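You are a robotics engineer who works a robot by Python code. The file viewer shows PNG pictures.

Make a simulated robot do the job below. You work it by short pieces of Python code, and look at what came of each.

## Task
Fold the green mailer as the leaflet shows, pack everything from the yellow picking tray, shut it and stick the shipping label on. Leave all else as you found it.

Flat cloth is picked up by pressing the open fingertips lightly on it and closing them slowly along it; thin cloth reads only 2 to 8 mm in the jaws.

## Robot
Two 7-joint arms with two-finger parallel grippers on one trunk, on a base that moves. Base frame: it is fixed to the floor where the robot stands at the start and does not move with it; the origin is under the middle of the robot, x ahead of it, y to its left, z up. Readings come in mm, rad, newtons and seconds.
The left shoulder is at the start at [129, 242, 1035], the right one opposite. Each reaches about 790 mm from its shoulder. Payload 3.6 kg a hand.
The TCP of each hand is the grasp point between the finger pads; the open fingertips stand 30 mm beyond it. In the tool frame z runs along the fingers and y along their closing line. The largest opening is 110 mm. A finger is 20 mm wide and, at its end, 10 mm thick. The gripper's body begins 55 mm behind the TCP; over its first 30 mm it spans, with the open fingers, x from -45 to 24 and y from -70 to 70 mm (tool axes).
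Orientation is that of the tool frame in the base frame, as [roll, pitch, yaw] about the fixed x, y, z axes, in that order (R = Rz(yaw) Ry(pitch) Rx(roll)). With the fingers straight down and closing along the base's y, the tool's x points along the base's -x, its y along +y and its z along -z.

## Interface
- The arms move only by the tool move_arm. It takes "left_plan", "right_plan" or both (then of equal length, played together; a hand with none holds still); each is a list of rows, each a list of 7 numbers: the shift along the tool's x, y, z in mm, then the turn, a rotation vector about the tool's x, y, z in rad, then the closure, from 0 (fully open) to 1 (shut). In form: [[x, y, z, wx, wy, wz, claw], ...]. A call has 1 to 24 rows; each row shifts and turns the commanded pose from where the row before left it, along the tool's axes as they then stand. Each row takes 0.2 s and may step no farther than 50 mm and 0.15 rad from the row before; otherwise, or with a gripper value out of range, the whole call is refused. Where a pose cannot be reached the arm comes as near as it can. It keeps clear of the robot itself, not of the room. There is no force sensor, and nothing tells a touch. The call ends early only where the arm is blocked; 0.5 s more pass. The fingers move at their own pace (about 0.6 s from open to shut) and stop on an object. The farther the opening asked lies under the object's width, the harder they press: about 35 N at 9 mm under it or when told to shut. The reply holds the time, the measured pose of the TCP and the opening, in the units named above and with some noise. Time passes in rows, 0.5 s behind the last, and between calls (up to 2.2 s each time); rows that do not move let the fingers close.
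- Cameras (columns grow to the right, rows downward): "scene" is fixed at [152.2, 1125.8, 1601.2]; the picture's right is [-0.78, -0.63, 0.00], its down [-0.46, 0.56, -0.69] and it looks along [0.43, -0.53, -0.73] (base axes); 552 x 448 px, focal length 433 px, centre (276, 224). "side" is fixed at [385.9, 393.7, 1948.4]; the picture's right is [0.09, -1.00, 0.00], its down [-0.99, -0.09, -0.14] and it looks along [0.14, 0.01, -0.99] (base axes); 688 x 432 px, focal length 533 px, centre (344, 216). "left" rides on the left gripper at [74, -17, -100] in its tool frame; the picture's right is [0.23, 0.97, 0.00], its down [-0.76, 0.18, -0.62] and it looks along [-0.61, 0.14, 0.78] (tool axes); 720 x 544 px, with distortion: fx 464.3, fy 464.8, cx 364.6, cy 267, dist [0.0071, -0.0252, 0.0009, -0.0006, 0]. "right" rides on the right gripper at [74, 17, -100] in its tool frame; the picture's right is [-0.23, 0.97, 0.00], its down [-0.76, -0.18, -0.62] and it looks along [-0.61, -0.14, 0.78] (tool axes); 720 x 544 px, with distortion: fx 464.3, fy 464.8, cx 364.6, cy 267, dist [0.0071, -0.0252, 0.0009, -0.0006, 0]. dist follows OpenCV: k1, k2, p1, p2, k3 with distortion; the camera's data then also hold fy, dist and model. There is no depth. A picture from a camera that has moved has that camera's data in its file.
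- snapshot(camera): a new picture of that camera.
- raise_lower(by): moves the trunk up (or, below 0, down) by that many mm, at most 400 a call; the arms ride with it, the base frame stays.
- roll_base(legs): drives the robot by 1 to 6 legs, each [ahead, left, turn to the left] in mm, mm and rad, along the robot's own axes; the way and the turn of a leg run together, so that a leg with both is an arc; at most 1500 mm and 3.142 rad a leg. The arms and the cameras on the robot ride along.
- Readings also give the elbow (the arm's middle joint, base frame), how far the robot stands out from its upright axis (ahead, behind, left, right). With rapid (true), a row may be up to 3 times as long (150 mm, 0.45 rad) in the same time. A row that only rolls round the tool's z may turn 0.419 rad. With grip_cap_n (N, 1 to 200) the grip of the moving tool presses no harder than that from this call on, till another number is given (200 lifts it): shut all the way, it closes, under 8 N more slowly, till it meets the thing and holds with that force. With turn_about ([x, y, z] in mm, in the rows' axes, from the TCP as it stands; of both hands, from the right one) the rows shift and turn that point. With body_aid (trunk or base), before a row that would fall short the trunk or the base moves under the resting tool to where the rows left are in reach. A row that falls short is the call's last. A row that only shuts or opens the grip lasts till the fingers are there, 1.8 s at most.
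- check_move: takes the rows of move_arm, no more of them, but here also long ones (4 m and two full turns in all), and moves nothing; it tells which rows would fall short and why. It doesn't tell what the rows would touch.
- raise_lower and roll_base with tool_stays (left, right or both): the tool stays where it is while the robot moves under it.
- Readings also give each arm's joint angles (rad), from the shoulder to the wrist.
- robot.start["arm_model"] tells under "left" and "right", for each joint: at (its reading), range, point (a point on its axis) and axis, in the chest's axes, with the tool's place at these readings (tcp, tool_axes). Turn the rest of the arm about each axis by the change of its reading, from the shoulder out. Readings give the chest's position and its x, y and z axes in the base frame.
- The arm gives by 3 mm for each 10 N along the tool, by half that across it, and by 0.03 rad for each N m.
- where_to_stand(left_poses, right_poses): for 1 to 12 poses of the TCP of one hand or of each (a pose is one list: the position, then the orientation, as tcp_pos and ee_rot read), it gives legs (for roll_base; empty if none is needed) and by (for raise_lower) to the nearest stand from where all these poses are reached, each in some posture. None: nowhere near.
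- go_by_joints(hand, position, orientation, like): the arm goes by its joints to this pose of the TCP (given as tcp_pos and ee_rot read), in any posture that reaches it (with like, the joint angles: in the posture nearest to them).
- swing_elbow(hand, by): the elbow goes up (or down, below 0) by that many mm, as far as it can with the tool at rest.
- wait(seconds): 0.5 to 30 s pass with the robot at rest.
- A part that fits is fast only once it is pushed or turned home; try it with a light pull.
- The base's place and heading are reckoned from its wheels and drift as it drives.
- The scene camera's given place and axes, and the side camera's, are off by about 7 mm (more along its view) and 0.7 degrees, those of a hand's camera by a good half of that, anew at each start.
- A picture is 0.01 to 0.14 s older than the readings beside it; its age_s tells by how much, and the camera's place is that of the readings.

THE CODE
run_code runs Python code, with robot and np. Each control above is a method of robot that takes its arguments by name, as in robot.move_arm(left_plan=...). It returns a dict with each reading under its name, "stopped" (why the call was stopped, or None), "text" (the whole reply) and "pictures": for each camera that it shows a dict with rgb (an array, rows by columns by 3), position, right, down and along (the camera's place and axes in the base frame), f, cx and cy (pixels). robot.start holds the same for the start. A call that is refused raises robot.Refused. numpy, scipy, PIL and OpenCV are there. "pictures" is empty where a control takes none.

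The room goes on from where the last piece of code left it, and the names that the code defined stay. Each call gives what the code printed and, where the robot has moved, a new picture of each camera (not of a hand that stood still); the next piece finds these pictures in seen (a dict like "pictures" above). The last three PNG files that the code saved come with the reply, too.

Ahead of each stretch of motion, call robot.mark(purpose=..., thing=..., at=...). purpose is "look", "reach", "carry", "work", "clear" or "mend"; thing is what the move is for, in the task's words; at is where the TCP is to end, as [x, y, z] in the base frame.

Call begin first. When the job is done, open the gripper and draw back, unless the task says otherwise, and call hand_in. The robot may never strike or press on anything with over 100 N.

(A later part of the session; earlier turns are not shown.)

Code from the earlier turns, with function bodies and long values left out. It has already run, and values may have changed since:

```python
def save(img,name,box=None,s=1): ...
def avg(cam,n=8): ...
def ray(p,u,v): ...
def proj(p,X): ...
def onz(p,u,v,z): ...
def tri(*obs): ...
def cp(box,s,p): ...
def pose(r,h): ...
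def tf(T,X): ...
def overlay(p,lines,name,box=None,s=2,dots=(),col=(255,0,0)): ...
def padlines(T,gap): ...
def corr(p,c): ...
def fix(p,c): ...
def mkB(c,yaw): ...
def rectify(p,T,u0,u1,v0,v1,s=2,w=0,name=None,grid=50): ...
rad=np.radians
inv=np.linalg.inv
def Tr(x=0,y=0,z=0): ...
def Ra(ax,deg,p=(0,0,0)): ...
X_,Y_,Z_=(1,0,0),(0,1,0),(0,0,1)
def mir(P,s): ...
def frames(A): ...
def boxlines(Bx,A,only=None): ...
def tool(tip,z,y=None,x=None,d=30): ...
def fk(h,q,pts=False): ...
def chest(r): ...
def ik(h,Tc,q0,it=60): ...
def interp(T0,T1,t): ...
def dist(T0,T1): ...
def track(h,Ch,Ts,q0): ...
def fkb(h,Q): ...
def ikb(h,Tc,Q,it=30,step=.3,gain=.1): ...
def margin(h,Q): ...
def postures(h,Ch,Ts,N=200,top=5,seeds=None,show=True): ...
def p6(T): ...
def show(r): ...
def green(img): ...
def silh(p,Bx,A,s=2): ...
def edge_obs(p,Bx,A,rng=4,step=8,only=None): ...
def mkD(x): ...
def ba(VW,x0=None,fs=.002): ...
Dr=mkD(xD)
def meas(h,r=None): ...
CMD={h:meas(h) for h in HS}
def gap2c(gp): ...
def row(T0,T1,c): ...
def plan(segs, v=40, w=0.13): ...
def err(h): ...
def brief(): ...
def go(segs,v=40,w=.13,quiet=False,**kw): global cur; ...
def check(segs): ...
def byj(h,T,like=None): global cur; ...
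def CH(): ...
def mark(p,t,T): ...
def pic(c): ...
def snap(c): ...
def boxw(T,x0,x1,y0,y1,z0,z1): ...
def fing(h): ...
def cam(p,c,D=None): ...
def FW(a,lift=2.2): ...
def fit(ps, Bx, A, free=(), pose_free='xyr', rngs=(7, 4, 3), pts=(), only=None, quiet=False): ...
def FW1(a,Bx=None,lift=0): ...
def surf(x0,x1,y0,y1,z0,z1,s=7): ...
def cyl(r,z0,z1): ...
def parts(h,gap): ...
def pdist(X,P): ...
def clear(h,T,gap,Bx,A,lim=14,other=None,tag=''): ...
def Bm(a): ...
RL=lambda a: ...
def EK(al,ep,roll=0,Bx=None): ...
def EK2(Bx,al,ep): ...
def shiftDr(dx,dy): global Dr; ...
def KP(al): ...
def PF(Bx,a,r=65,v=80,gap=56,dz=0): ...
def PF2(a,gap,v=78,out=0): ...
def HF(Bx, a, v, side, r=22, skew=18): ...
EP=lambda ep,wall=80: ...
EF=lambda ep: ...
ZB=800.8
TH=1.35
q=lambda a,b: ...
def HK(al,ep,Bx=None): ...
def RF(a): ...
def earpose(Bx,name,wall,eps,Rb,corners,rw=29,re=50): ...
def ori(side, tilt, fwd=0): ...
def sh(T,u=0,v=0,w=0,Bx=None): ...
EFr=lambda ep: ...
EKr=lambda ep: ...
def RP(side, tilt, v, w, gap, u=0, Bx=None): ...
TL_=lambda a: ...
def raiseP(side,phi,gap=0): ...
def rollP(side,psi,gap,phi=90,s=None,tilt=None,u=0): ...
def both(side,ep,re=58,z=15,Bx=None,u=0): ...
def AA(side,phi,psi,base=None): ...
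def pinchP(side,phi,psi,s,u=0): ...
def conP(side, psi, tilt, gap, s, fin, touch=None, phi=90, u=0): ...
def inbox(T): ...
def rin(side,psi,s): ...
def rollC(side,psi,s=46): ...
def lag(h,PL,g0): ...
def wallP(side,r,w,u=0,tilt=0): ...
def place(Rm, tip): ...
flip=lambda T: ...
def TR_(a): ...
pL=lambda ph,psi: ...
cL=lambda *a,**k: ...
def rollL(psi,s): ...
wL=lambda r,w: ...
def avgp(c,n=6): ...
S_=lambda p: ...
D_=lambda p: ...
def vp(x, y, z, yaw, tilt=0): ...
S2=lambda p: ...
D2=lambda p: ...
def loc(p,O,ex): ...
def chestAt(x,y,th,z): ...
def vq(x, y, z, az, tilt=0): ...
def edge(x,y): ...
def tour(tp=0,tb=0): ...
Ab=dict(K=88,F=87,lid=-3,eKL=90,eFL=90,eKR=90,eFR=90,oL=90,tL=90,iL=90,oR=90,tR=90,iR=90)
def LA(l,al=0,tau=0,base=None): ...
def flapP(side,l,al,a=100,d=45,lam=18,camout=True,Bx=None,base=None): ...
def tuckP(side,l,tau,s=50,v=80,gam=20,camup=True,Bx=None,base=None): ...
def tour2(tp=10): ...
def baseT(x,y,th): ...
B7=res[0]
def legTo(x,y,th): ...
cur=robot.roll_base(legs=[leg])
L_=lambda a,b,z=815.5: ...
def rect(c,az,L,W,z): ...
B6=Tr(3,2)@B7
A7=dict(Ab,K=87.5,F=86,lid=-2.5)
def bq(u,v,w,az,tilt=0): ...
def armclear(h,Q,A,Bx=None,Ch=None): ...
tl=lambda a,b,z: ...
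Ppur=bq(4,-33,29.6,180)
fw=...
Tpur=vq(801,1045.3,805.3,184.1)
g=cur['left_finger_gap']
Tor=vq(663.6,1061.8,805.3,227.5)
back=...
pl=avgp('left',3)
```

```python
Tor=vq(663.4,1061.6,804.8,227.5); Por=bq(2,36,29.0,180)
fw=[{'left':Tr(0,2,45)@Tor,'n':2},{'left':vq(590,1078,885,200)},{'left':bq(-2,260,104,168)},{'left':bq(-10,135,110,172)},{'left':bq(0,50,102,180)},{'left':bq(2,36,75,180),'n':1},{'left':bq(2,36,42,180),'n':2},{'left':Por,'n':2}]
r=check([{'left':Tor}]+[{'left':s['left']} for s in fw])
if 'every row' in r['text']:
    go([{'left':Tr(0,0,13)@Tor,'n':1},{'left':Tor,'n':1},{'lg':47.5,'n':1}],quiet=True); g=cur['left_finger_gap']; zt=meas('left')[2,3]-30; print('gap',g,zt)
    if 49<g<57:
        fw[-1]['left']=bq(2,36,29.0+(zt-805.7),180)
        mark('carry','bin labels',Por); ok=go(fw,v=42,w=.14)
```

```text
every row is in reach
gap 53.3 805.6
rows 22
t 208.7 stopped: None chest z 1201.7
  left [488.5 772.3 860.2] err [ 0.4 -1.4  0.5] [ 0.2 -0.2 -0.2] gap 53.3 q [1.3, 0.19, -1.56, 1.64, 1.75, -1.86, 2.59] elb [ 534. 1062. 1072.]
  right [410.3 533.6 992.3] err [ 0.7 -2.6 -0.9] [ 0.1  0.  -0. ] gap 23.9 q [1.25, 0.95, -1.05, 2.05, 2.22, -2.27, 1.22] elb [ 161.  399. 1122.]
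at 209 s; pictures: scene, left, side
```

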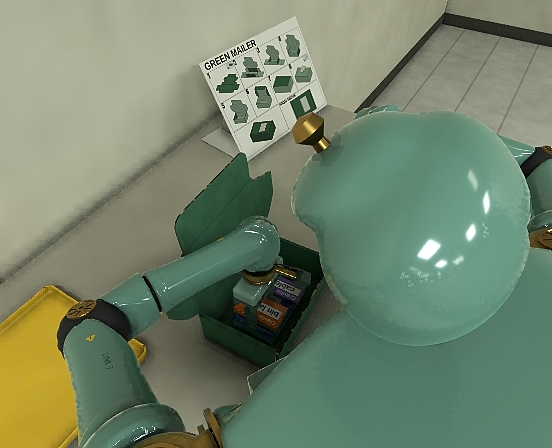

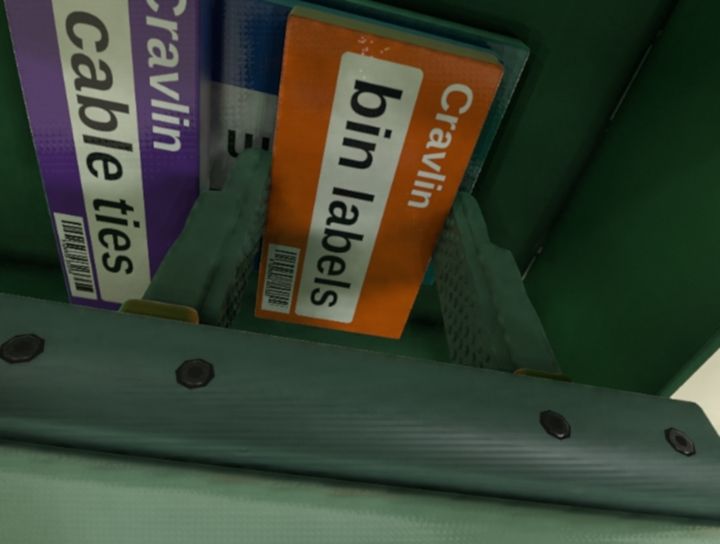

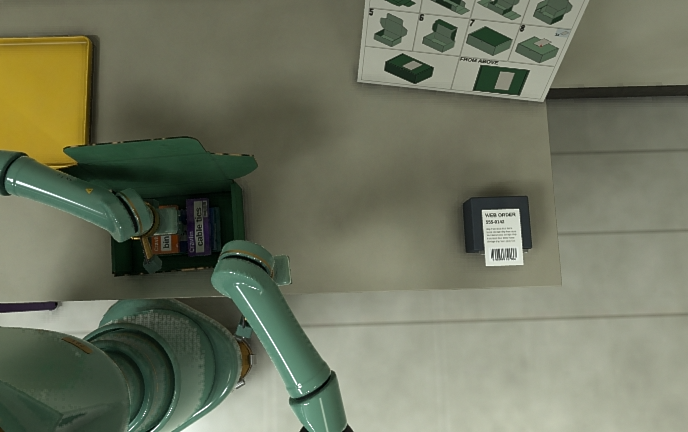

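```python
def clampP(l,tau,s=42,D=85,v=30,camleft=True,Bx=None,base=None):
    Bx=B6 if Bx is None else Bx; Fr=frames(LA(l,90,tau,base))
    P1=tf(Fr['tuck'],[320.5+s,v,-TH]); P2=tf(Fr['lid'],[320.5-D,v,-TH]); y=P1-P2; g=np.linalg.norm(y); y/=g
    z=np.cross([0,1,0],y); z*=-np.sign(z[2])
    return Bx@tool((P1+P2)/2,z,x=(0,1 if camleft else -1,0)),float(g)
yaw6=np.arctan2(B6[1,0],B6[0,0])
def stand(d,v=0): P=tf(B6,[-d,v,0]); return (P[0],P[1],yaw6)
nat=[1.47,0.52,-0.97,1.26,2.36,-2.3,0.0]
for d,v in ((470,0),(510,0),(545,0)):
    Ch2=chestAt(*stand(d,v),1200); print('--- d',d,np.round(stand(d,v),2))
    for lam in (18,8):
        fl=lambda sd:[flapP(sd,-3,0,lam=lam)@Tr(0,0,-55)]+[flapP(sd,-3,a,lam=lam) for a in (0,30,60,94)]+[flapP(sd,l,94,lam=lam) for l in (25,53)]+[flapP(sd,53,94,lam=lam)@Tr(0,0,-50)]
        print('lam',lam); o=postures('left',Ch2,fl(1)+[sh(clampP(48,80)[0],u=-30,v=80,w=90),clampP(48,80)[0],clampP(48,108)[0],clampP(74,108)[0]],seeds=[nat],top=1)
        for cu in (True,False):
            tk=[tuckP(-1,48,0,camup=cu)@Tr(0,0,-50)]+[tuckP(-1,48,t,camup=cu) for t in (0,40,80)]
            o=postures('right',Ch2,fl(-1)+tk,seeds=[nat],top=1)
```

```text
--- d 470 [ 29.5 656.6   0.2]
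lam 18
 mg 0.02 err 0.084 jump 0.24 [1.54, 0.56, -1.12, 1.26, 2.38, -2.16, -0.1] -> [1.47, 0.34, -1.58, 1.88, 1.73, -1.88, 0.58] elb [ 302. 1096. 1164.] [ 333. 1032. 1125.]
 mg 0.02 err 0.031 jump 0.63 [1.54, 0.56, -1.12, 1.27, 2.38, -2.16, -0.1] -> [1.1, 1.02, -1.82, 1.93, -2.18, -0.89, 1.38] elb [ 436.  337. 1164.] [ 331.  210. 1085.]
 mg 0.02 err 0.165 jump 0.45 [1.54, 0.56, -1.12, 1.27, 2.38, -2.16, -0.1] -> [0.01, 0.45, -0.22, 1.93, 2.45, -1.09, -0.31] elb [ 436.  337. 1164.] [155. 300. 913.]
lam 8
 mg 0.02 err 0.063 jump 0.23 [1.66, 0.49, -1.3, 1.24, 2.39, -2.2, -0.03] -> [1.47, 0.34, -1.59, 1.88, 1.73, -1.87, 0.58] elb [ 318. 1077. 1193.] [ 333. 1032. 1127.]
 mg 0.02 err 0.084 jump 0.75 [1.67, 0.49, -1.3, 1.24, 2.39, -2.2, -0.03] -> [1.1, 1.02, -1.82, 1.93, -2.18, -0.89, 1.38] elb [ 444.  360. 1193.] [ 331.  210. 1085.]
 mg 0.02 err 0.129 jump 0.36 [1.67, 0.49, -1.3, 1.24, 2.39, -2.2, -0.03] -> [0.01, 0.45, -0.21, 1.93, 2.45, -1.09, -0.31] elb [ 444.  360. 1193.] [155. 300. 913.]
--- d 510 [ -9.9 649.7   0.2]
lam 18
 mg 0.06 err 0.000 jump 0.18 [1.57, 0.42, -1.06, 0.97, 2.32, -2.23, -0.22] -> [1.54, 0.31, -1.64, 1.73, 1.73, -1.75, 0.42] elb [ 288. 1052. 1171.] [ 300. 1018. 1144.]
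 mg 0.02 err 0.032 jump 0.52 [1.57, 0.42, -1.06, 0.97, 2.32, -2.23, -0.22] -> [1.18, 0.95, -1.85, 1.8, -2.16, -0.94, 1.48] elb [ 407.  373. 1171.] [ 311.  220. 1088.]
 mg 0.02 err 0.020 jump 0.25 [1.57, 0.42, -1.06, 0.97, 2.32, -2.23, -0.22] -> [0.13, 0.38, -0.19, 1.8, 2.42, -1.18, -0.24] elb [ 407.  373. 1171.] [146. 320. 905.]
lam 8
 mg 0.08 err 0.000 jump 0.19 [1.66, 0.35, -1.23, 0.93, 2.32, -2.26, -0.16] -> [1.53, 0.31, -1.62, 1.73, 1.73, -1.76, 0.42] elb [ 300. 1030. 1194.] [ 300. 1019. 1142.]
 mg 0.02 err 0.032 jump 0.87 [1.66, 0.35, -1.23, 0.93, 2.32, -2.26, -0.16] -> [1.18, 0.95, -1.85, 1.8, -2.16, -0.94, 1.48] elb [ 411.  397. 1194.] [ 311.  220. 1088.]
 mg 0.03 err 0.000 jump 0.22 [1.66, 0.35, -1.23, 0.93, 2.32, -2.26, -0.16] -> [0.13, 0.38, -0.2, 1.8, 2.42, -1.18, -0.24] elb [ 411.  397. 1194.] [146. 319. 906.]
--- d 545 [-44.4 643.6   0.2]
lam 18
 mg 0.06 err 0.000 jump 0.22 [1.63, 0.22, -0.93, 0.55, 2.14, -2.27, -0.42] -> [1.51, 0.28, -1.58, 1.58, 1.72, -1.75, 0.29] elb [ 279.  991. 1190.] [ 268. 1003. 1137.]
 mg 0.02 err 0.043 jump 0.63 [1.63, 0.22, -0.93, 0.55, 2.14, -2.27, -0.42] -> [1.24, 0.88, -1.86, 1.67, -2.15, -0.99, 1.58] elb [ 378.  427. 1190.] [ 293.  232. 1090.]
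 mg 0.12 err 0.000 jump 0.21 [1.63, 0.22, -0.93, 0.55, 2.14, -2.27, -0.42] -> [0.24, 0.33, -0.18, 1.67, 2.41, -1.25, -0.2] elb [ 378.  427. 1190.] [140. 334. 905.]
lam 8
 mg 0.07 err 0.000 jump 0.22 [1.69, 0.12, -1.05, 0.48, 2.1, -2.3, -0.39] -> [1.5, 0.28, -1.57, 1.58, 1.72, -1.76, 0.29] elb [ 287.  961. 1206.] [ 268. 1003. 1135.]
 mg 0.12 err 0.000 jump 0.59 [1.69, 0.12, -1.05, 0.48, 2.1, -2.3, -0.39] -> [0.31, 0.53, -0.43, 1.67, -1.06, 1.02, -0.99] elb [ 375.  458. 1206.] [164. 284. 931.]
 mg 0.15 err 0.000 jump 0.19 [1.69, 0.12, -1.05, 0.48, 2.1, -2.3, -0.39] -> [0.24, 0.33, -0.19, 1.67, 2.42, -1.24, -0.21] elb [ 375.  458. 1206.] [141. 332. 906.]
at 209 s; pictures: none, as the robot has not moved
```

```python
Ch2=chestAt(*stand(522,0),1200)
for lam,dd,lend in ((4,52,50),(0,55,50)):
    fp=lambda sd,l,a: flapP(sd,l,a,lam=lam,d=dd)
    fl=lambda sd:[fp(sd,-3,0)@Tr(0,0,-50)]+[fp(sd,-3,a) for a in (0,30,60,94)]+[fp(sd,l,94) for l in (25,lend)]+[fp(sd,lend,94)@Tr(0,0,-45)]
    print('lam',lam); o=postures('left',Ch2,fl(1)+[sh(clampP(48,80)[0],u=-30,v=100,w=80),clampP(48,80)[0],clampP(48,108)[0],clampP(74,108)[0]],seeds=[nat],top=1); print(o[0].round(1))
    tk=[tuckP(-1,48,0,camup=False)@Tr(0,0,-50)]+[tuckP(-1,48,t,camup=False) for t in (0,40,82)]
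    o=postures('right',Ch2,fl(-1)+tk,seeds=[nat],top=1); print(o[0].round(1))
    for a in (0,30,60,94): clear('left',fp(1,-3,a),3,B6,LA(-3,a),22,(fp(-1,-3,a),3),'al %d'%a)
    clear('left',fp(1,lend,94),16,B6,LA(lend,94),22,(fp(-1,lend,94),3),'end')
```

```text
lam 4
 mg 0.10 err 0.000 jump 0.19 [1.68, 0.27, -1.25, 0.81, 2.27, -2.29, -0.2] -> [1.52, 0.3, -1.61, 1.68, 1.73, -1.75, 0.38] elb [ 297. 1007. 1198.] [ 289. 1014. 1141.]
[[ 1.7  0.3 -1.3  0.8  2.3 -2.3 -0.2]
 [ 1.6  0.3 -1.3  0.9  2.2 -2.2 -0.2]
 [ 1.6  0.4 -1.4  1.1  2.2 -2.1  0.4]
 [ 1.7  0.4 -1.5  1.3  2.2 -2.   1. ]
 [ 1.8  0.4 -1.6  1.3  2.2 -1.9  1.6]
 [ 1.7  0.6 -1.7  2.   1.5 -1.7  2.1]
 [ 1.4  0.6 -1.8  2.2  0.8 -1.9  2.5]
 [ 1.3  0.6 -1.7  2.4  0.9 -2.1  2.5]
 [ 1.9  0.4 -1.7  1.4  2.8 -2.2  0.2]
 [ 1.6  0.1 -1.6  1.   2.5 -2.1  0.1]
 [ 1.6  0.1 -1.5  1.1  2.4 -2.1  0.1]
 [ 1.5  0.3 -1.6  1.7  1.7 -1.8  0.4]]
 mg 0.11 err 0.000 jump 0.20 [1.68, 0.27, -1.25, 0.81, 2.27, -2.29, -0.2] -> [0.18, 0.35, -0.19, 1.74, 2.43, -1.23, -0.26] elb [ 401.  419. 1198.] [145. 328. 904.]
[[ 1.7  0.3 -1.3  0.8  2.3 -2.3 -0.2]
 [ 1.6  0.3 -1.3  0.9  2.2 -2.2 -0.2]
 [ 1.6  0.4 -1.4  1.1  2.2 -2.1  0.4]
 [ 1.7  0.4 -1.5  1.3  2.2 -2.   1. ]
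 [ 1.8  0.4 -1.6  1.3  2.2 -1.9  1.6]
 [ 1.7  0.6 -1.7  2.   1.5 -1.7  2.1]
 [ 1.4  0.6 -1.8  2.2  0.8 -1.9  2.5]
 [ 1.3  0.6 -1.7  2.4  1.  -2.1  2.5]
 [ 0.9  1.2 -1.   2.1  2.5 -0.6  1.2]
 [ 1.   1.1 -1.1  2.1  2.3 -0.5  1.4]
 [ 0.3  0.8 -0.6  2.1  2.3 -0.6  0.5]
 [ 0.2  0.3 -0.2  1.7  2.4 -1.2 -0.3]]
al 0 f+/dL 1, f-/dL 1, body/tuck 18, hands 243
al 30 f+/dL 2, f-/dL 1, body/tuck 18, hands 225
al 60 f+/dL 1, f-/dL 1, body/tuck 16, hands 155
al 94 f+/dL 1, f-/dL 1, body/tuck 12, hands 92
end f+/oL 19, f+/tL 19, f+/iL 19, f+/dL 8, f-/dL 8, body/tuck 12, hands 92
lam 0
 mg 0.11 err 0.000 jump 0.19 [1.71, 0.24, -1.32, 0.79, 2.28, -2.3, -0.19] -> [1.52, 0.3, -1.61, 1.68, 1.73, -1.76, 0.38] elb [ 301.  997. 1205.] [ 289. 1014. 1140.]
[[ 1.7  0.2 -1.3  0.8  2.3 -2.3 -0.2]
 [ 1.6  0.3 -1.3  0.9  2.2 -2.2 -0.2]
 [ 1.7  0.4 -1.5  1.1  2.3 -2.1  0.4]
 [ 1.7  0.4 -1.6  1.2  2.3 -2.   1. ]
 [ 1.8  0.3 -1.7  1.2  2.3 -1.9  1.6]
 [ 1.7  0.6 -1.7  1.9  1.6 -1.6  2. ]
 [ 1.5  0.6 -1.8  2.2  0.9 -1.8  2.4]
 [ 1.4  0.6 -1.7  2.3  1.  -2.1  2.5]
 [ 1.8  0.4 -1.7  1.4  2.8 -2.2  0.2]
 [ 1.6  0.1 -1.6  1.   2.5 -2.2  0.1]
 [ 1.6  0.1 -1.5  1.1  2.4 -2.1  0.1]
 [ 1.5  0.3 -1.6  1.7  1.7 -1.8  0.4]]
 mg 0.13 err 0.000 jump 0.19 [1.71, 0.24, -1.32, 0.79, 2.28, -2.3, -0.19] -> [0.18, 0.35, -0.19, 1.74, 2.43, -1.23, -0.26] elb [ 401.  429. 1205.] [145. 328. 904.]
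[[ 1.7  0.2 -1.3  0.8  2.3 -2.3 -0.2]
 [ 1.6  0.3 -1.3  0.9  2.2 -2.2 -0.2]
 [ 1.7  0.4 -1.5  1.1  2.3 -2.1  0.4]
 [ 1.7  0.4 -1.6  1.2  2.3 -2.   1. ]
 [ 1.8  0.3 -1.7  1.2  2.3 -1.9  1.6]
 [ 1.7  0.6 -1.7  1.9  1.6 -1.6  2. ]
 [ 1.5  0.6 -1.8  2.2  0.9 -1.8  2.4]
 [ 1.4  0.6 -1.7  2.3  1.  -2.1  2.5]
 [ 0.9  1.2 -1.   2.1  2.6 -0.6  1.2]
 [ 1.   1.1 -1.1  2.1  2.3 -0.5  1.4]
 [ 0.3  0.8 -0.6  2.1  2.3 -0.6  0.5]
 [ 0.2  0.4 -0.2  1.7  2.4 -1.2 -0.3]]
al 0 f+/dL 2, f-/dL 1, body/tuck 15, hands 223
al 30 f+/dL 2, f-/dL 1, body/tuck 15, hands 207
al 60 f+/dL 1, f-/dL 1, body/tuck 13, wrist/tuck 22, hands 152
al 94 f+/dL 1, f-/dL 1, body/tuck 9, wrist/tuck 16, hands 93
end f+/eFL 22, f+/oL 17, f+/tL 17, f+/iL 17, f+/dL 8, f-/dL 8, body/tuck 9, wrist/tuck 16, hands 93
at 209 s; pictures: none, as the robot has not moved
```

```python
fp=lambda sd,l,a,**k: flapP(sd,l,a,lam=4,d=52,**k)
Ltr=bq(-22,75,185,120)
mark('clear','bin labels',Ltr)
segs=[{'lg':63,'n':1},{'left':bq(0,36,100,180),'n':2},{'left':Ltr,'lg':40,'rg':40}]
r=check([{k:v for k,v in s.items() if k!='n'} for s in segs[1:]])
if 'every row' in r['text'] and go(segs,v=42,w=.145):
    pk=avgp('side',2); pkl=avgp('left',2)
    leg=legTo(*stand(515)); print(leg)
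    mark('reach','dust flaps of the green mailer',fp(1,-3,0))
    cur=robot.roll_base(legs=[leg]); print(cur['stopped'],cur['robot x, y, heading'],(Dr@baseT(*cur['robot x, y, heading']))[:2,3])
    for h in CMD: CMD[h]=meas(h)
    brief()
pl=avgp('left',3); pr=avgp('right',3); psc=avgp('scene',4); psd=avgp('side',4)
overlay(psd,boxlines(B7,A7)+fing('left')+fing('right'),'a.png',box=(40,125,360,330),s=4)
overlay(psc,boxlines(B7,A7)+fing('left')+fing('right'),'b.png',box=(150,130,420,400),s=4)
```

```text
every row is in reach
rows 11
t 212.2 stopped: None chest z 1201.5
  left [ 457.2  809.6 1014.1] err [-0.6  1.6 -1.7] [-0.2 -0.1  0.2] gap 40.6 q [1.53, 0.27, -1.38, 1.97, 2.25, -2.21, 1.96] elb [ 562. 1078. 1152.]
  right [410.3 534.1 992.7] err [ 0.7 -2.1 -0.5] [ 0.1  0.  -0. ] gap 39.7 q [1.25, 0.95, -1.06, 2.05, 2.22, -2.27, 1.22] elb [ 161.  399. 1122.]
[-94.34135045474713, -301.76357145315825, 0.5578887745751319]
None [-25.6, 660.2, 0.166] [-22.4 652.9]
t 214.9 stopped: None chest z 1200.0
  left [ 346.3  726.4 1015.5] err [0. 0. 0.] [0. 0. 0.] gap 40.6 q [1.53, 0.27, -1.38, 1.97, 2.25, -2.21, 1.96] elb [ 298. 1014. 1152.]
  right [447.6 467.9 994.3] err [0. 0. 0.] [0. 0. 0.] gap 39.7 q [1.25, 0.95, -1.06, 2.05, 2.22, -2.27, 1.22] elb [ 309.  223. 1120.]
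at 215 s; pictures: scene, right, left, side, a.png, b.png
```

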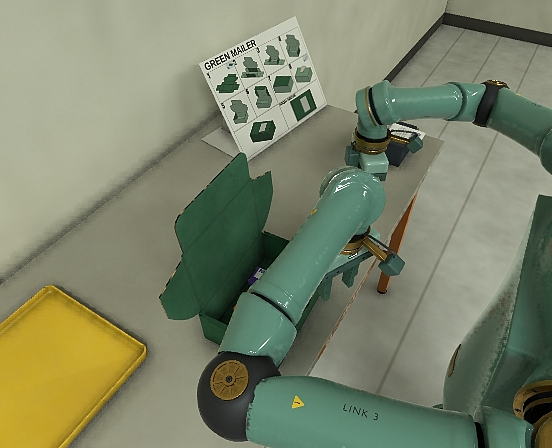

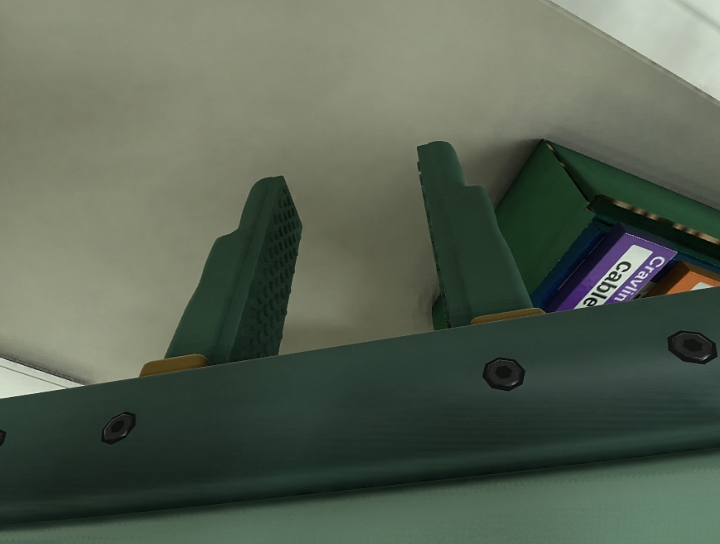

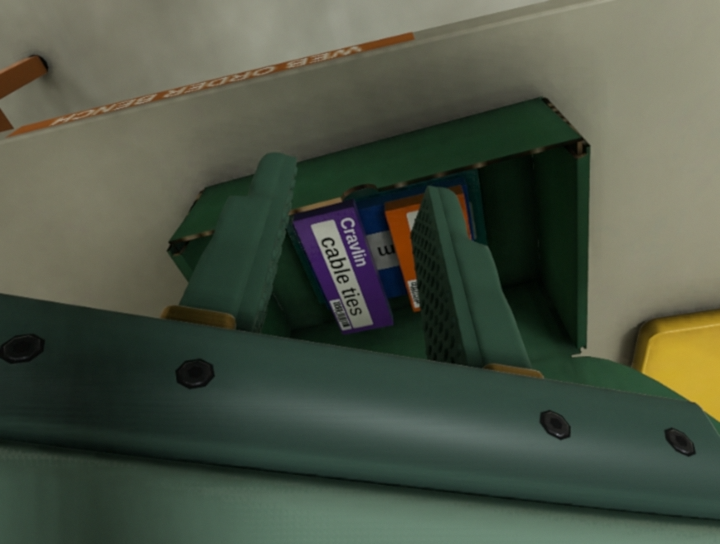

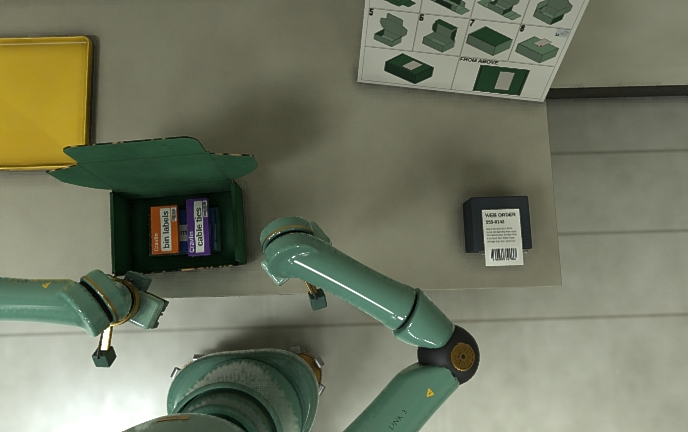

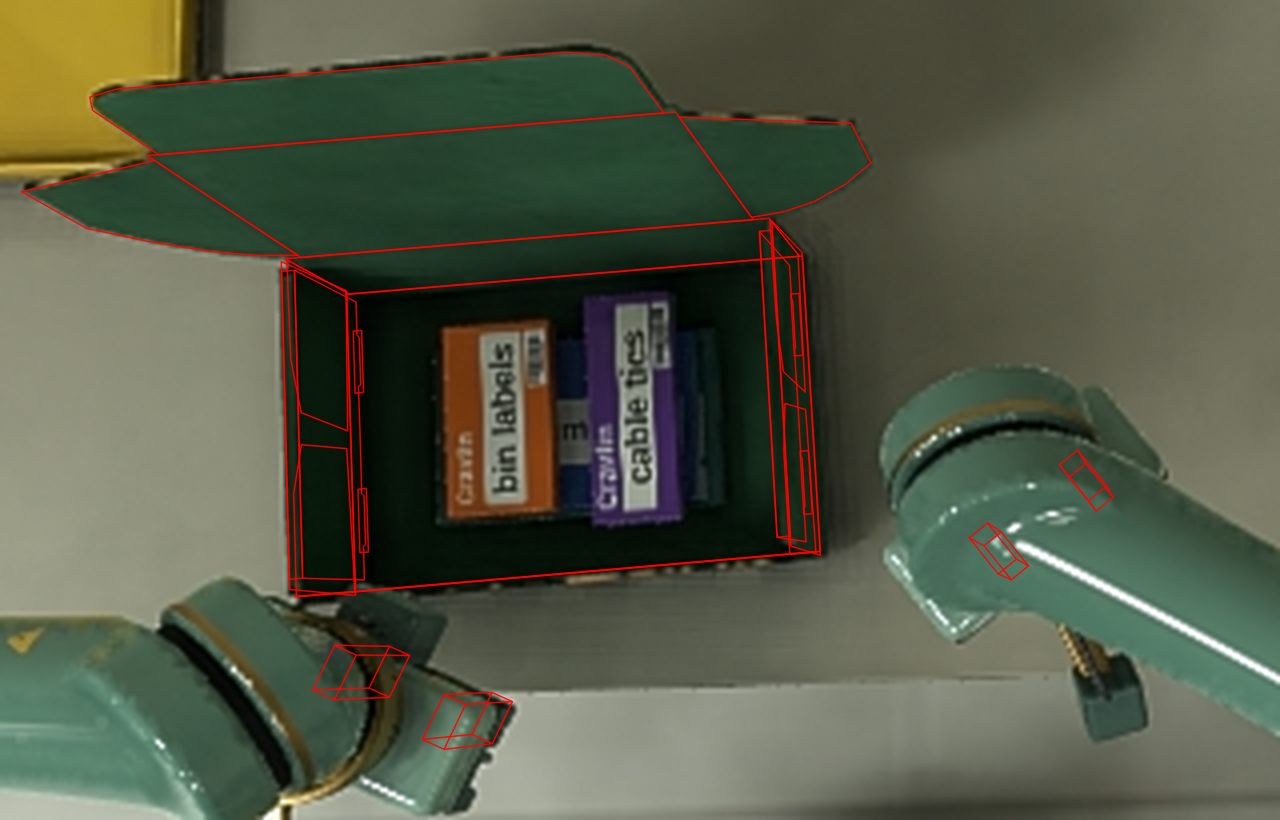

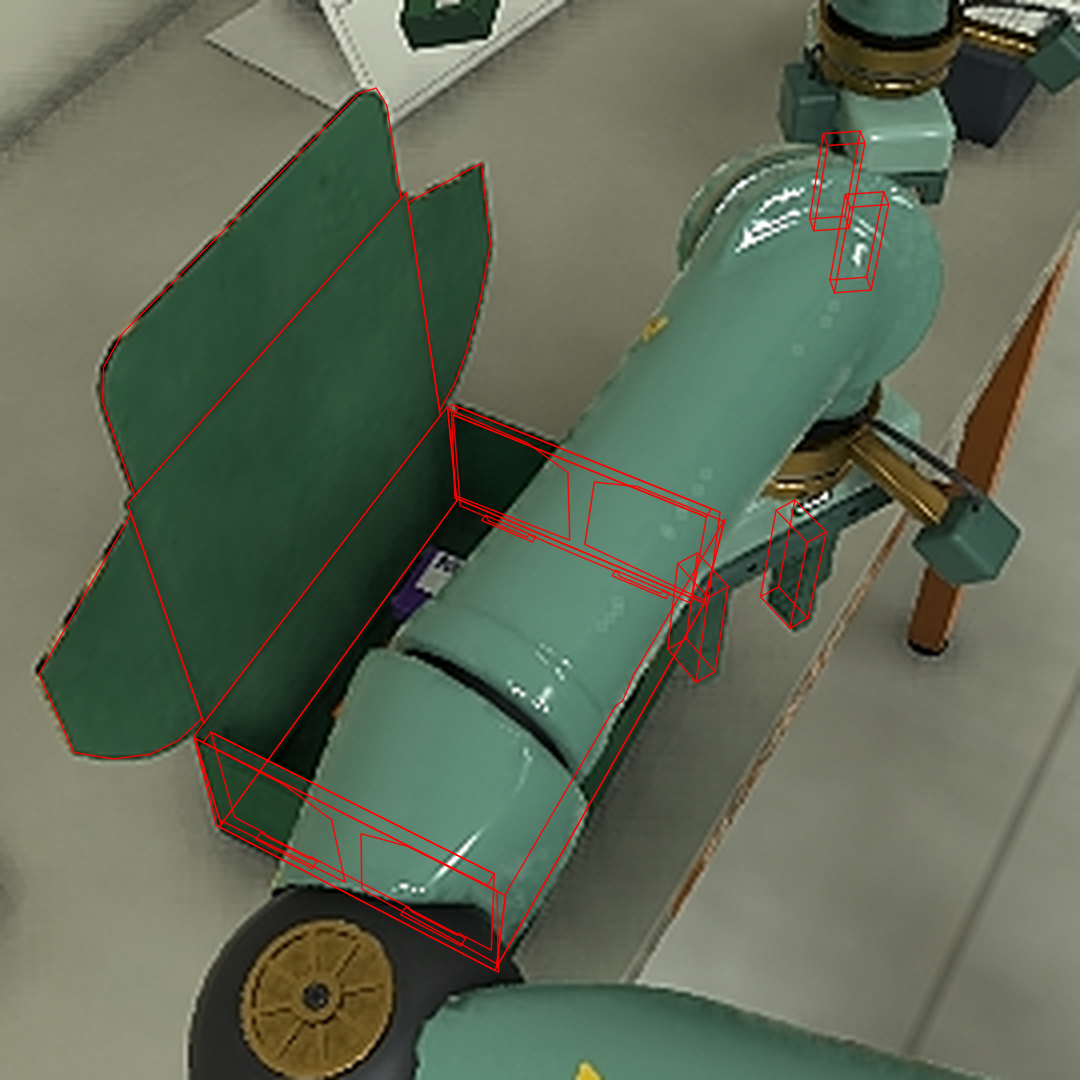

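```python
overlay(pl,boxlines(B7,A7),'c.png',box=(140,70,660,400),s=2.6)
overlay(pr,boxlines(B7,A7),'b.png',box=(420,110,720,330),s=4)
for nm,p in (('left',pl),('right',pr)):
    res=fit([p],B7,A7,free=(),only=['base','F','oL','oR','tL','tR'])
```

```text
n [111] rms 0.84 pos [489.8 737.5 800.8] rpy [ 0.   0.  10.3] {}
n [57] rms 0.38 pos [487.4 734.7 800.8] rpy [ 0.   0.  10.3] {}
at 215 s; pictures: c.png, b.png
```

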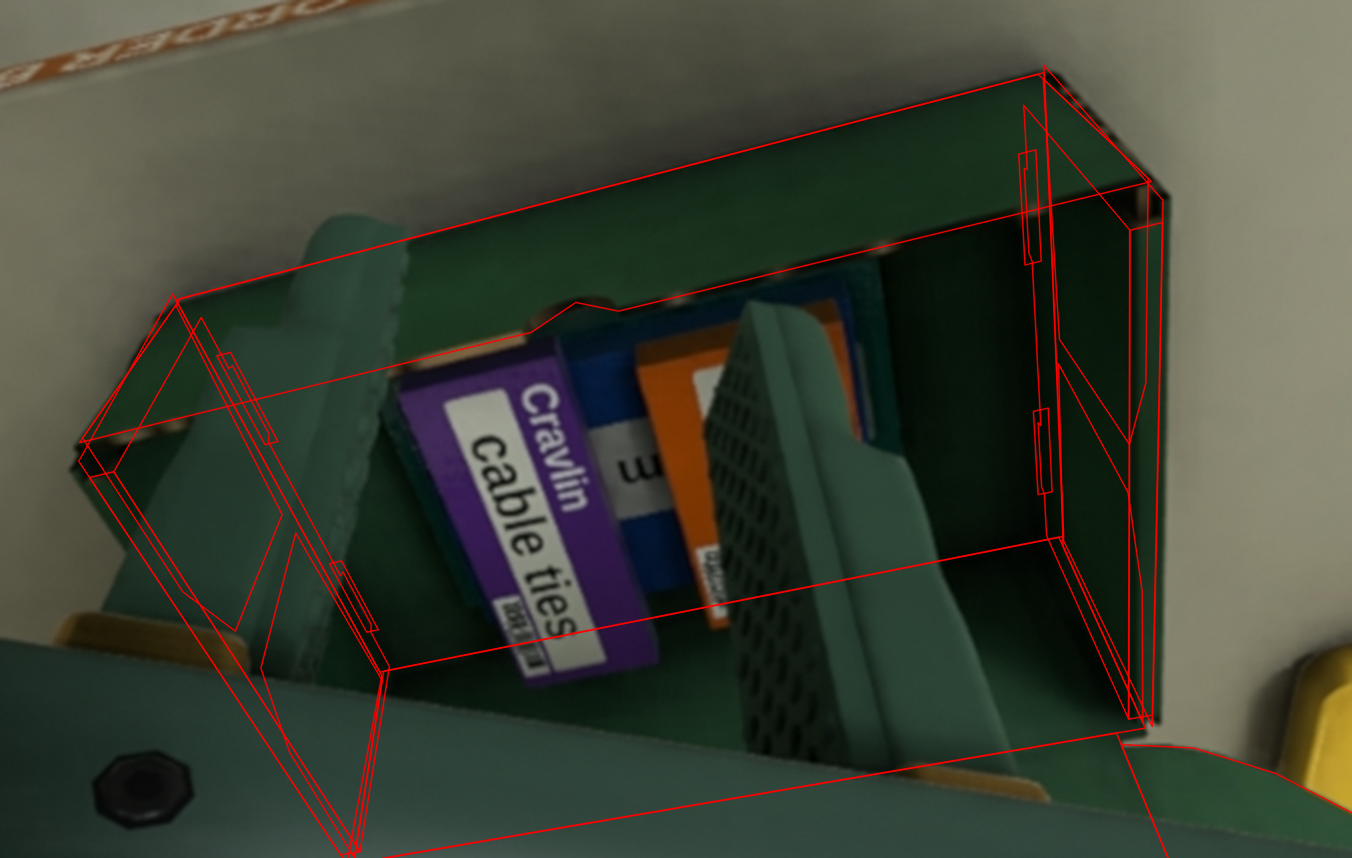

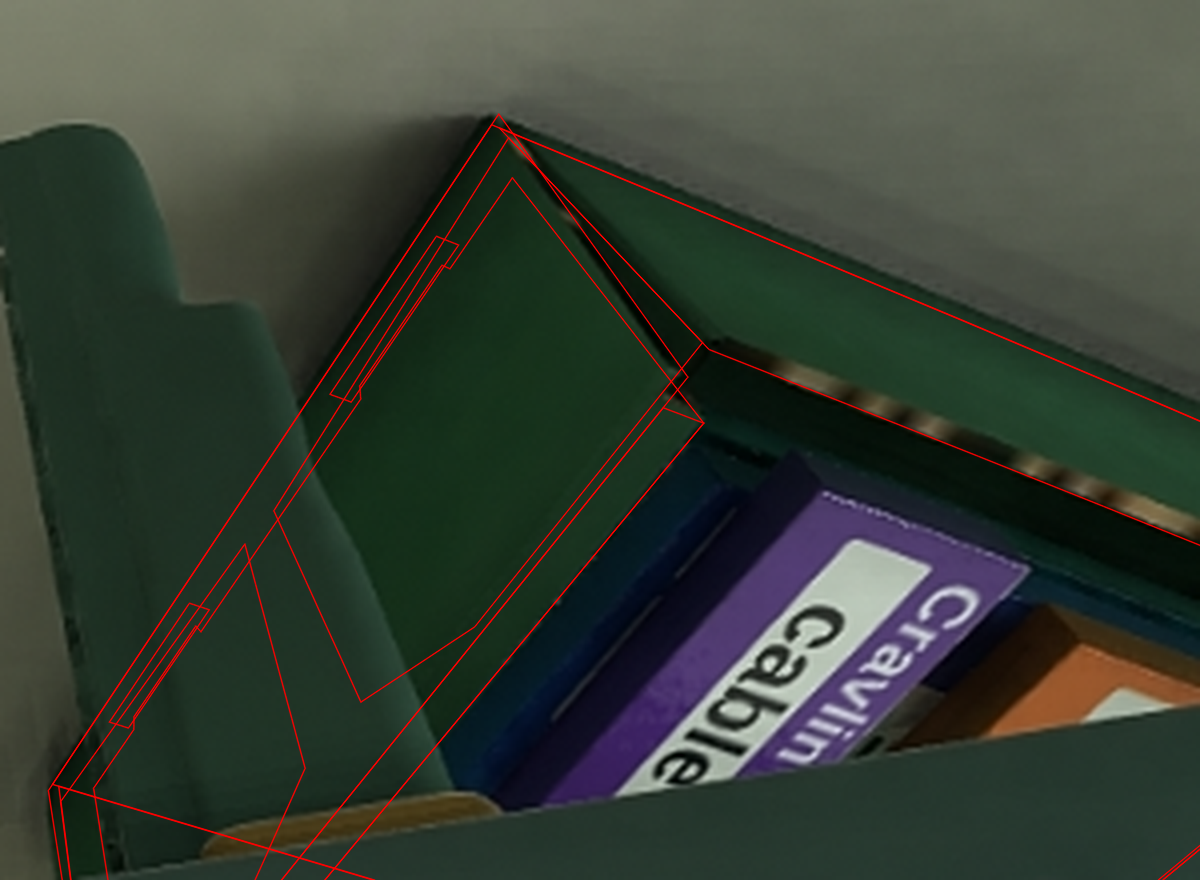

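```python
B6=mkB((489.0,736.0,ZB),rad(10.15)) if False else Tr(-.4,0)@B7@Ra(Z_,.15)
Ab.update(K=87.5,F=86,lid=-2.5); l0=-2.5
pre={h:fp(sd,l0,1)@Tr(0,0,-52) for h,sd in (('left',1),('right',-1))}
wp1={h:place(interp(CMD[h],pre[h],.7),[-5,sd*180,258]) for h,sd in (('left',1),('right',-1))}
wp2={h:place(interp(CMD[h],pre[h],.97),[72,sd*174,258]) for h,sd in (('left',1),('right',-1))}
for h in ('left','right'):
    for a,b in ((CMD[h],wp1[h]),(wp1[h],wp2[h]),(wp2[h],pre[h])):
        for f in (.5,1): T=interp(a,b,f); clear(h,T,32,B6,LA(l0),25,None,h+str(inbox(T)))
segs=[dict(wp1,lg=32,rg=32),dict(wp2),dict(pre)]
r=check(segs+[{'left':fp(1,l0,1),'right':fp(-1,l0,1)}]+[{'left':fp(1,l,a),'right':fp(-1,l,a)} for l,a in ((l0,45),(l0,94),(25,94),(50,94))])
if 'every row' in r['text']:
    mark('reach','dust flaps of the green mailer',fp(1,l0,1)); go(segs,v=42,w=.145)
    pl=avgp('left',2); pr=avgp('right',2)
    overlay(pl,boxlines(B6,LA(l0,1))+fing('left'),'c.png',s=1.4); overlay(pr,boxlines(B6,LA(l0,1))+fing('right'),'b.png',s=1.4)
```

```text
left[-73.3  97.6 221.3] 
left[ -5. 180. 258.] 
left[ 33.5 177.  258. ] 
left[ 72. 174. 258.] 
left[ 84.2 171.8 245.4] 
left[ 96.3 169.6 232.8] f+/dL 22, f-/dL 23
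right[ -46.2 -218.2  210.7] 
right[  -5. -180.  258.] 
right[  33.5 -177.   258. ] 
right[  72. -174.  258.] 
right[  84.2 -171.8  245.4] 
right[  96.3 -169.6  232.8] f+/dR 23, f-/dR 22
every row is in reach
rows 9
t 217.3 stopped: None chest z 1200.0
  left [ 557.3  922.1 1064.5] err [ 1.1 -0.2  1.1] [ 0.1  0.3 -0.2] gap 32.5 q [1.61, 0.28, -1.06, 0.89, 2.24, -2.46, -0.02] elb [ 299. 1017. 1182.]
  right [ 615.3  584.9 1063.6] err [-1.2  0.7  0.2] [0.1 0.  0.4] gap 31.8 q [1.6, 0.26, -1.05, 0.87, 2.22, -2.46, -0.07] elb [ 395.  427. 1178.]
at 217 s; pictures: scene, right, left, side, c.png, b.png
```

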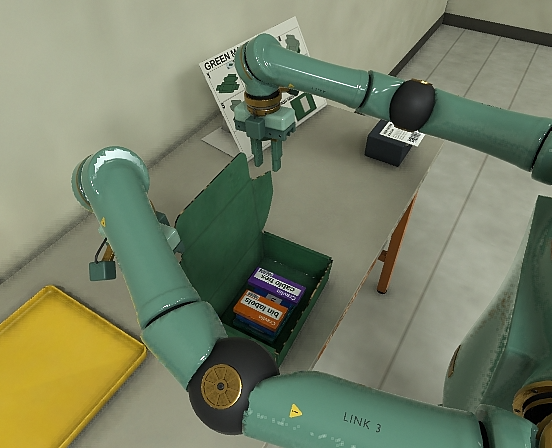

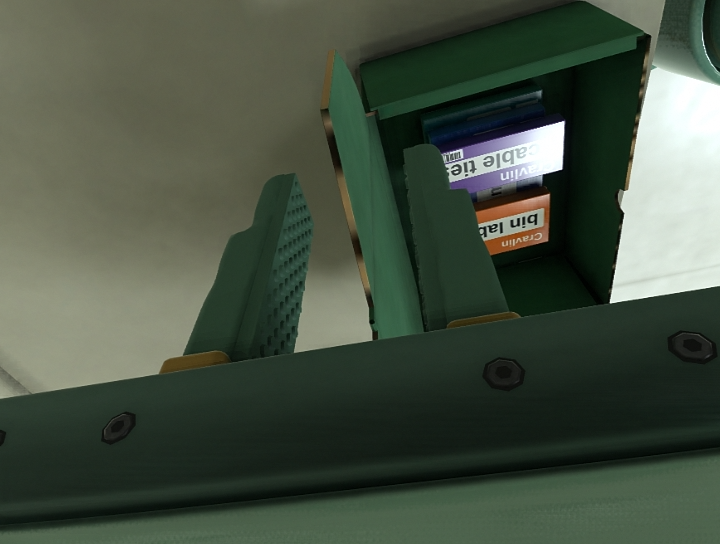

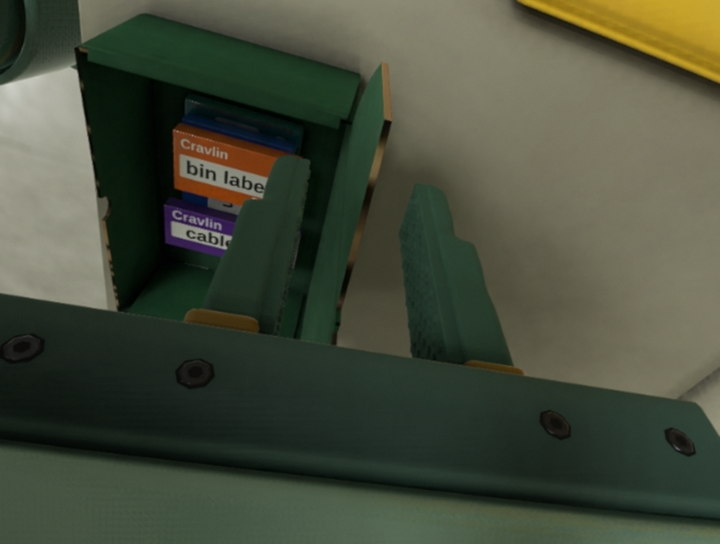

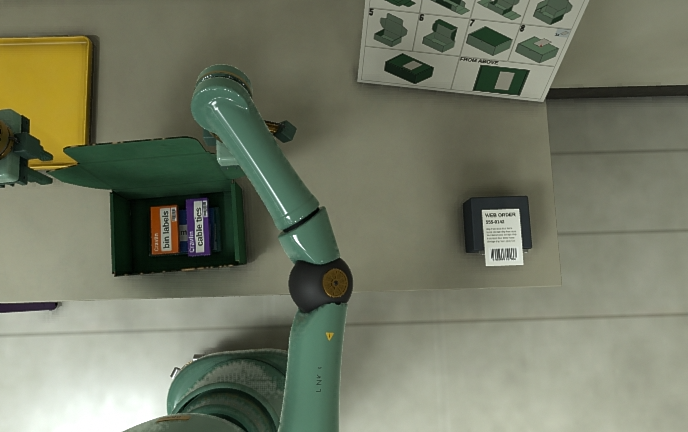

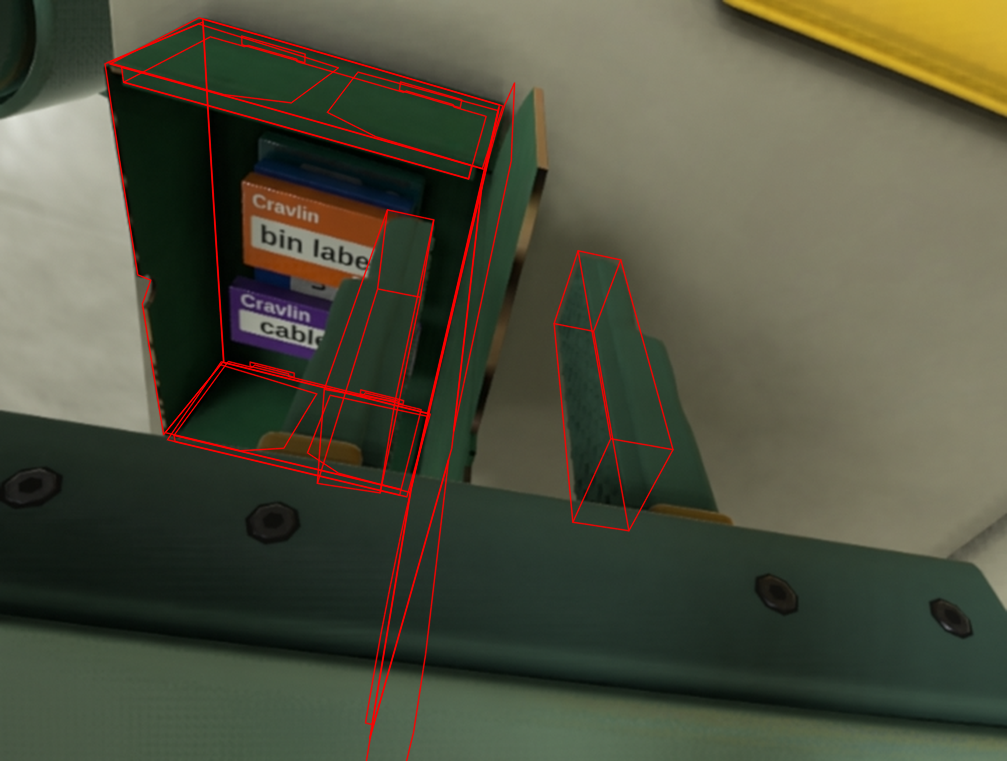

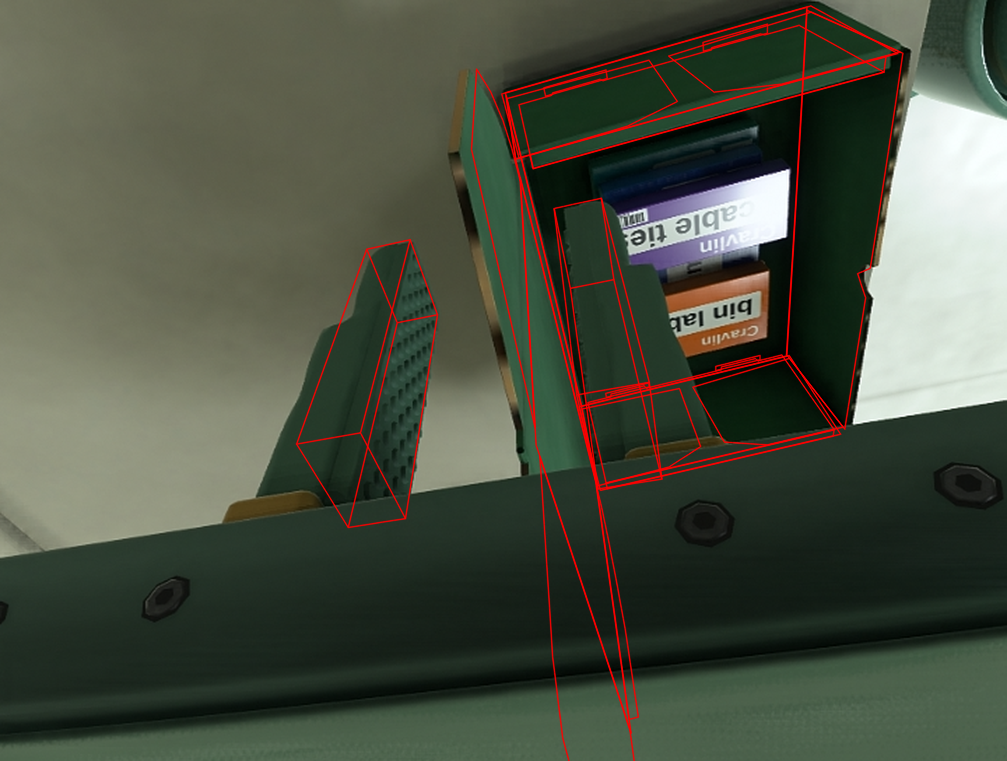

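```python
psc=avgp('scene',4); psd=avgp('side',4)
save(pl['rgb'],'c.png',box=(320,50,420,150),s=9); save(pr['rgb'],'b.png',box=(300,40,400,140),s=9)
```

```text
at 217 s; pictures: c.png, b.png
```

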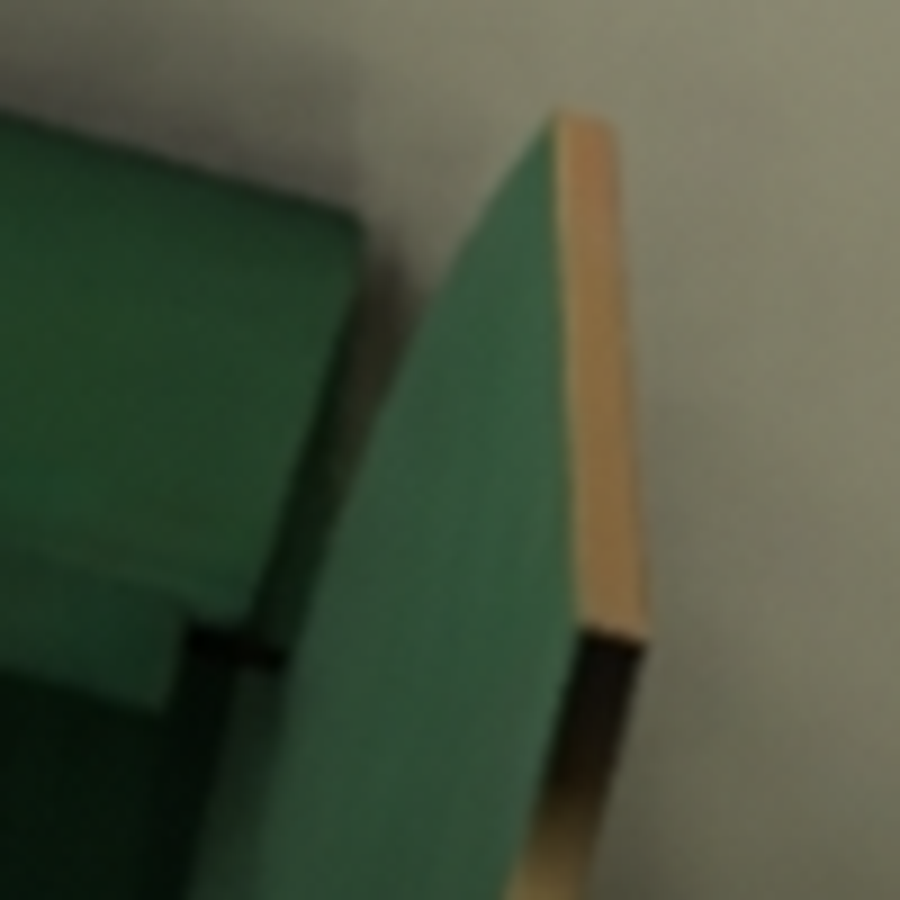

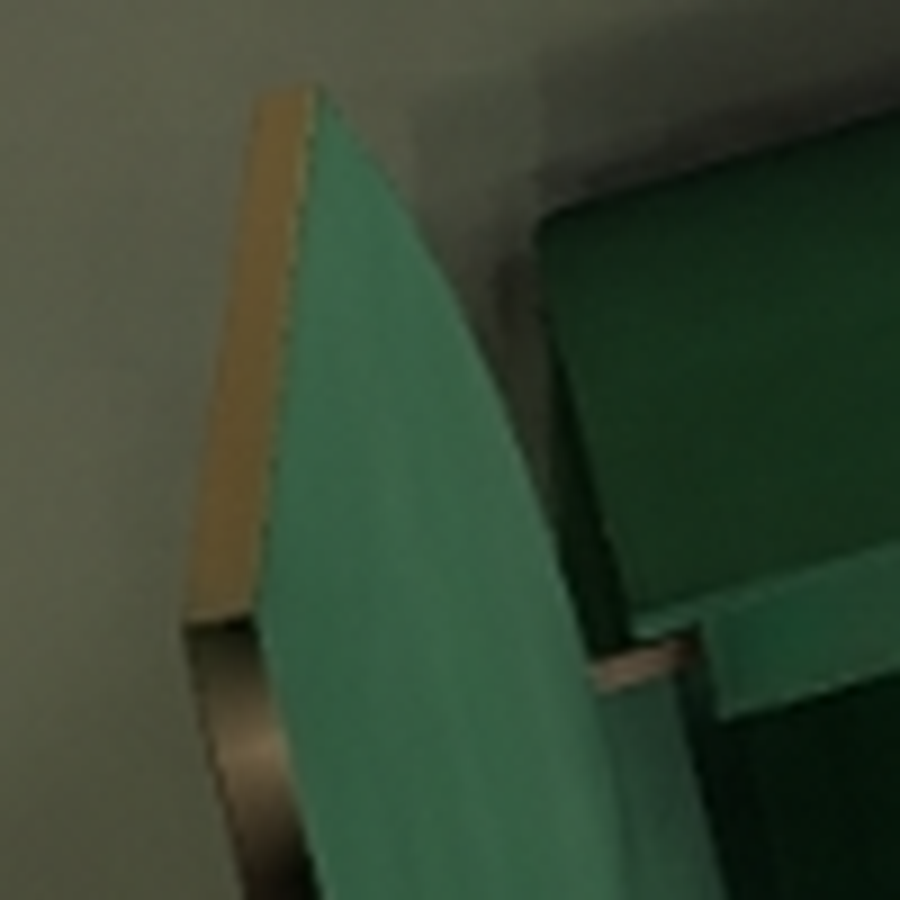

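```python
iB=inv(B6)
for nm,p,bxx,P in (('L',pl,(320,50),{'c289':((612,633),208),'c233':((585,113),152.3),'outer top':((250,630),83),'outer foot':((358,218),0),'strip inner':((165,713),83),'ear root':((288,665),80)}),('R',pr,(300,40),{'c289':((220,620),208),'c233':((288,92),152.3),'outer top':((633,637),83),'outer foot':((540,222),0),'strip inner':((722,718),83),'ear root':((590,680),80)})):
    for k,(px,w) in P.items(): print(nm,k,np.round(tf(iB,onz(p,*cp(bxx,9,px),ZB+w)),1))
F=frames(LA(l0,1)); print(tf(F['dL'],[289,185,0]),tf(F['dL'],[233,185,0]),tf(F['lid'],[162,114,0]))
pts=[(pl,'dL',(289,185),cp((320,50),9,(612,633))),(pl,'dL',(233,185),cp((320,50),9,(585,113))),(pr,'dR',(289,-185),cp((300,40),9,(220,620))),(pr,'dR',(233,-185),cp((300,40),9,(288,92)))]
res=fit([psc,psd],B6,LA(l0,0),free=('K','lid','tuck'),pts=pts,only=['base','K','lid','tuck','oL','oR','tL','tR','dL','dR'])
```

```text
L c289 [101.9 185.3 208. ]
L c233 [ 96.6 185.8 152.3]
L outer top [ 84.4 124.6  83. ]
L outer foot [ 82.6 124.7   0. ]
L strip inner [ 79.9 116.9  83. ]
L ear root [ 87.5 121.5  80. ]
R c289 [  98.  -185.4  208. ]
R c233 [  92.5 -185.6  152.3]
R outer top [  82.4 -125.1   83. ]
R outer foot [  80.9 -124.9    0. ]
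R strip inner [  77.8 -117.7   83. ]
R ear root [  86.  -121.6   80. ]
[ 93.9 185.  208. ] [ 89.  185.  152.3] [ 84.1 114.   81.4]
n [95, 175] rms 1.05 pos [489.6 736.7 800.8] rpy [0.  0.  9.5] {'K': (85.5, 0.4), 'lid': (-1.1, 0.5), 'tuck': (4.8, 0.4)}
at 217 s; pictures: none, as the robot has not moved
```

```python
B6=Tr(489.6,736.0,ZB)@Ra(Z_,9.55); Ab.update(K=86,F=86,lid=-1.6); l0=-1.6
both2=lambda l,a: {'left':fp(1,l,a),'right':fp(-1,l,a)}
print(inbox(fp(1,l0,0)),inbox(fp(-1,l0,0)))
go([dict({h:T@Tr(0,0,-36) for h,T in both2(l0,0).items()},n=1),dict(both2(l0,0),n=2),{'lg':0,'rg':0,'n':1}])
if max(cur['left_finger_gap'],cur['right_finger_gap'])<4 and min(cur['left_finger_gap'],cur['right_finger_gap'])>1.2:
    mark('work','dust flaps of the green mailer',fp(1,l0,96))
    go([dict(both2(l0+1.6*a/96,a),n=1) for a in (5,13,21,29,37,45,53,61,69,77,85,92,96)],w=.145)
pl=avgp('left',2); pr=avgp('right',2); psc=avgp('scene',2); psd=avgp('side',2)
overlay(pl,boxlines(B6,LA(0,96)),'c.png',s=1.4); overlay(pr,boxlines(B6,LA(0,96)),'b.png',s=1.4)
```

```text
[ 95.9 166.  180.8] [  95.9 -166.   180.8]
rows 4
t 219.6 stopped: None chest z 1199.5
  left [ 558.6  917.8 1011.3] err [-0.6 -0.3 -0.1] [0.1 0.2 0. ] gap 2.0 q [1.5, 0.26, -1.03, 0.89, 2.09, -2.35, -0.14] elb [ 298. 1016. 1147.]
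  right [ 614.8  586.3 1009.9] err [-0.1 -0.3 -1.5] [0.1 0.2 0.1] gap 2.2 q [1.5, 0.26, -1.02, 0.88, 2.08, -2.35, -0.16] elb [ 394.  428. 1146.]
rows 13
t 222.6 stopped: None chest z 1200.1
  left [ 511.6  850.3 1013.9] err [-1.   0.5 -1.6] [0.  0.3 0.1] gap 2.0 q [1.64, 0.36, -1.44, 1.34, 2.17, -2.05, 1.76] elb [ 289. 1041. 1182.]
  right [ 548.3  634.7 1013.9] err [-0.3 -1.4 -1.6] [-0.  -0.1 -0.3] gap 2.2 q [1.64, 0.37, -1.45, 1.35, 2.17, -2.04, 1.76] elb [ 397.  396. 1183.]
at 223 s; pictures: scene, right, left, side, c.png, b.png
```

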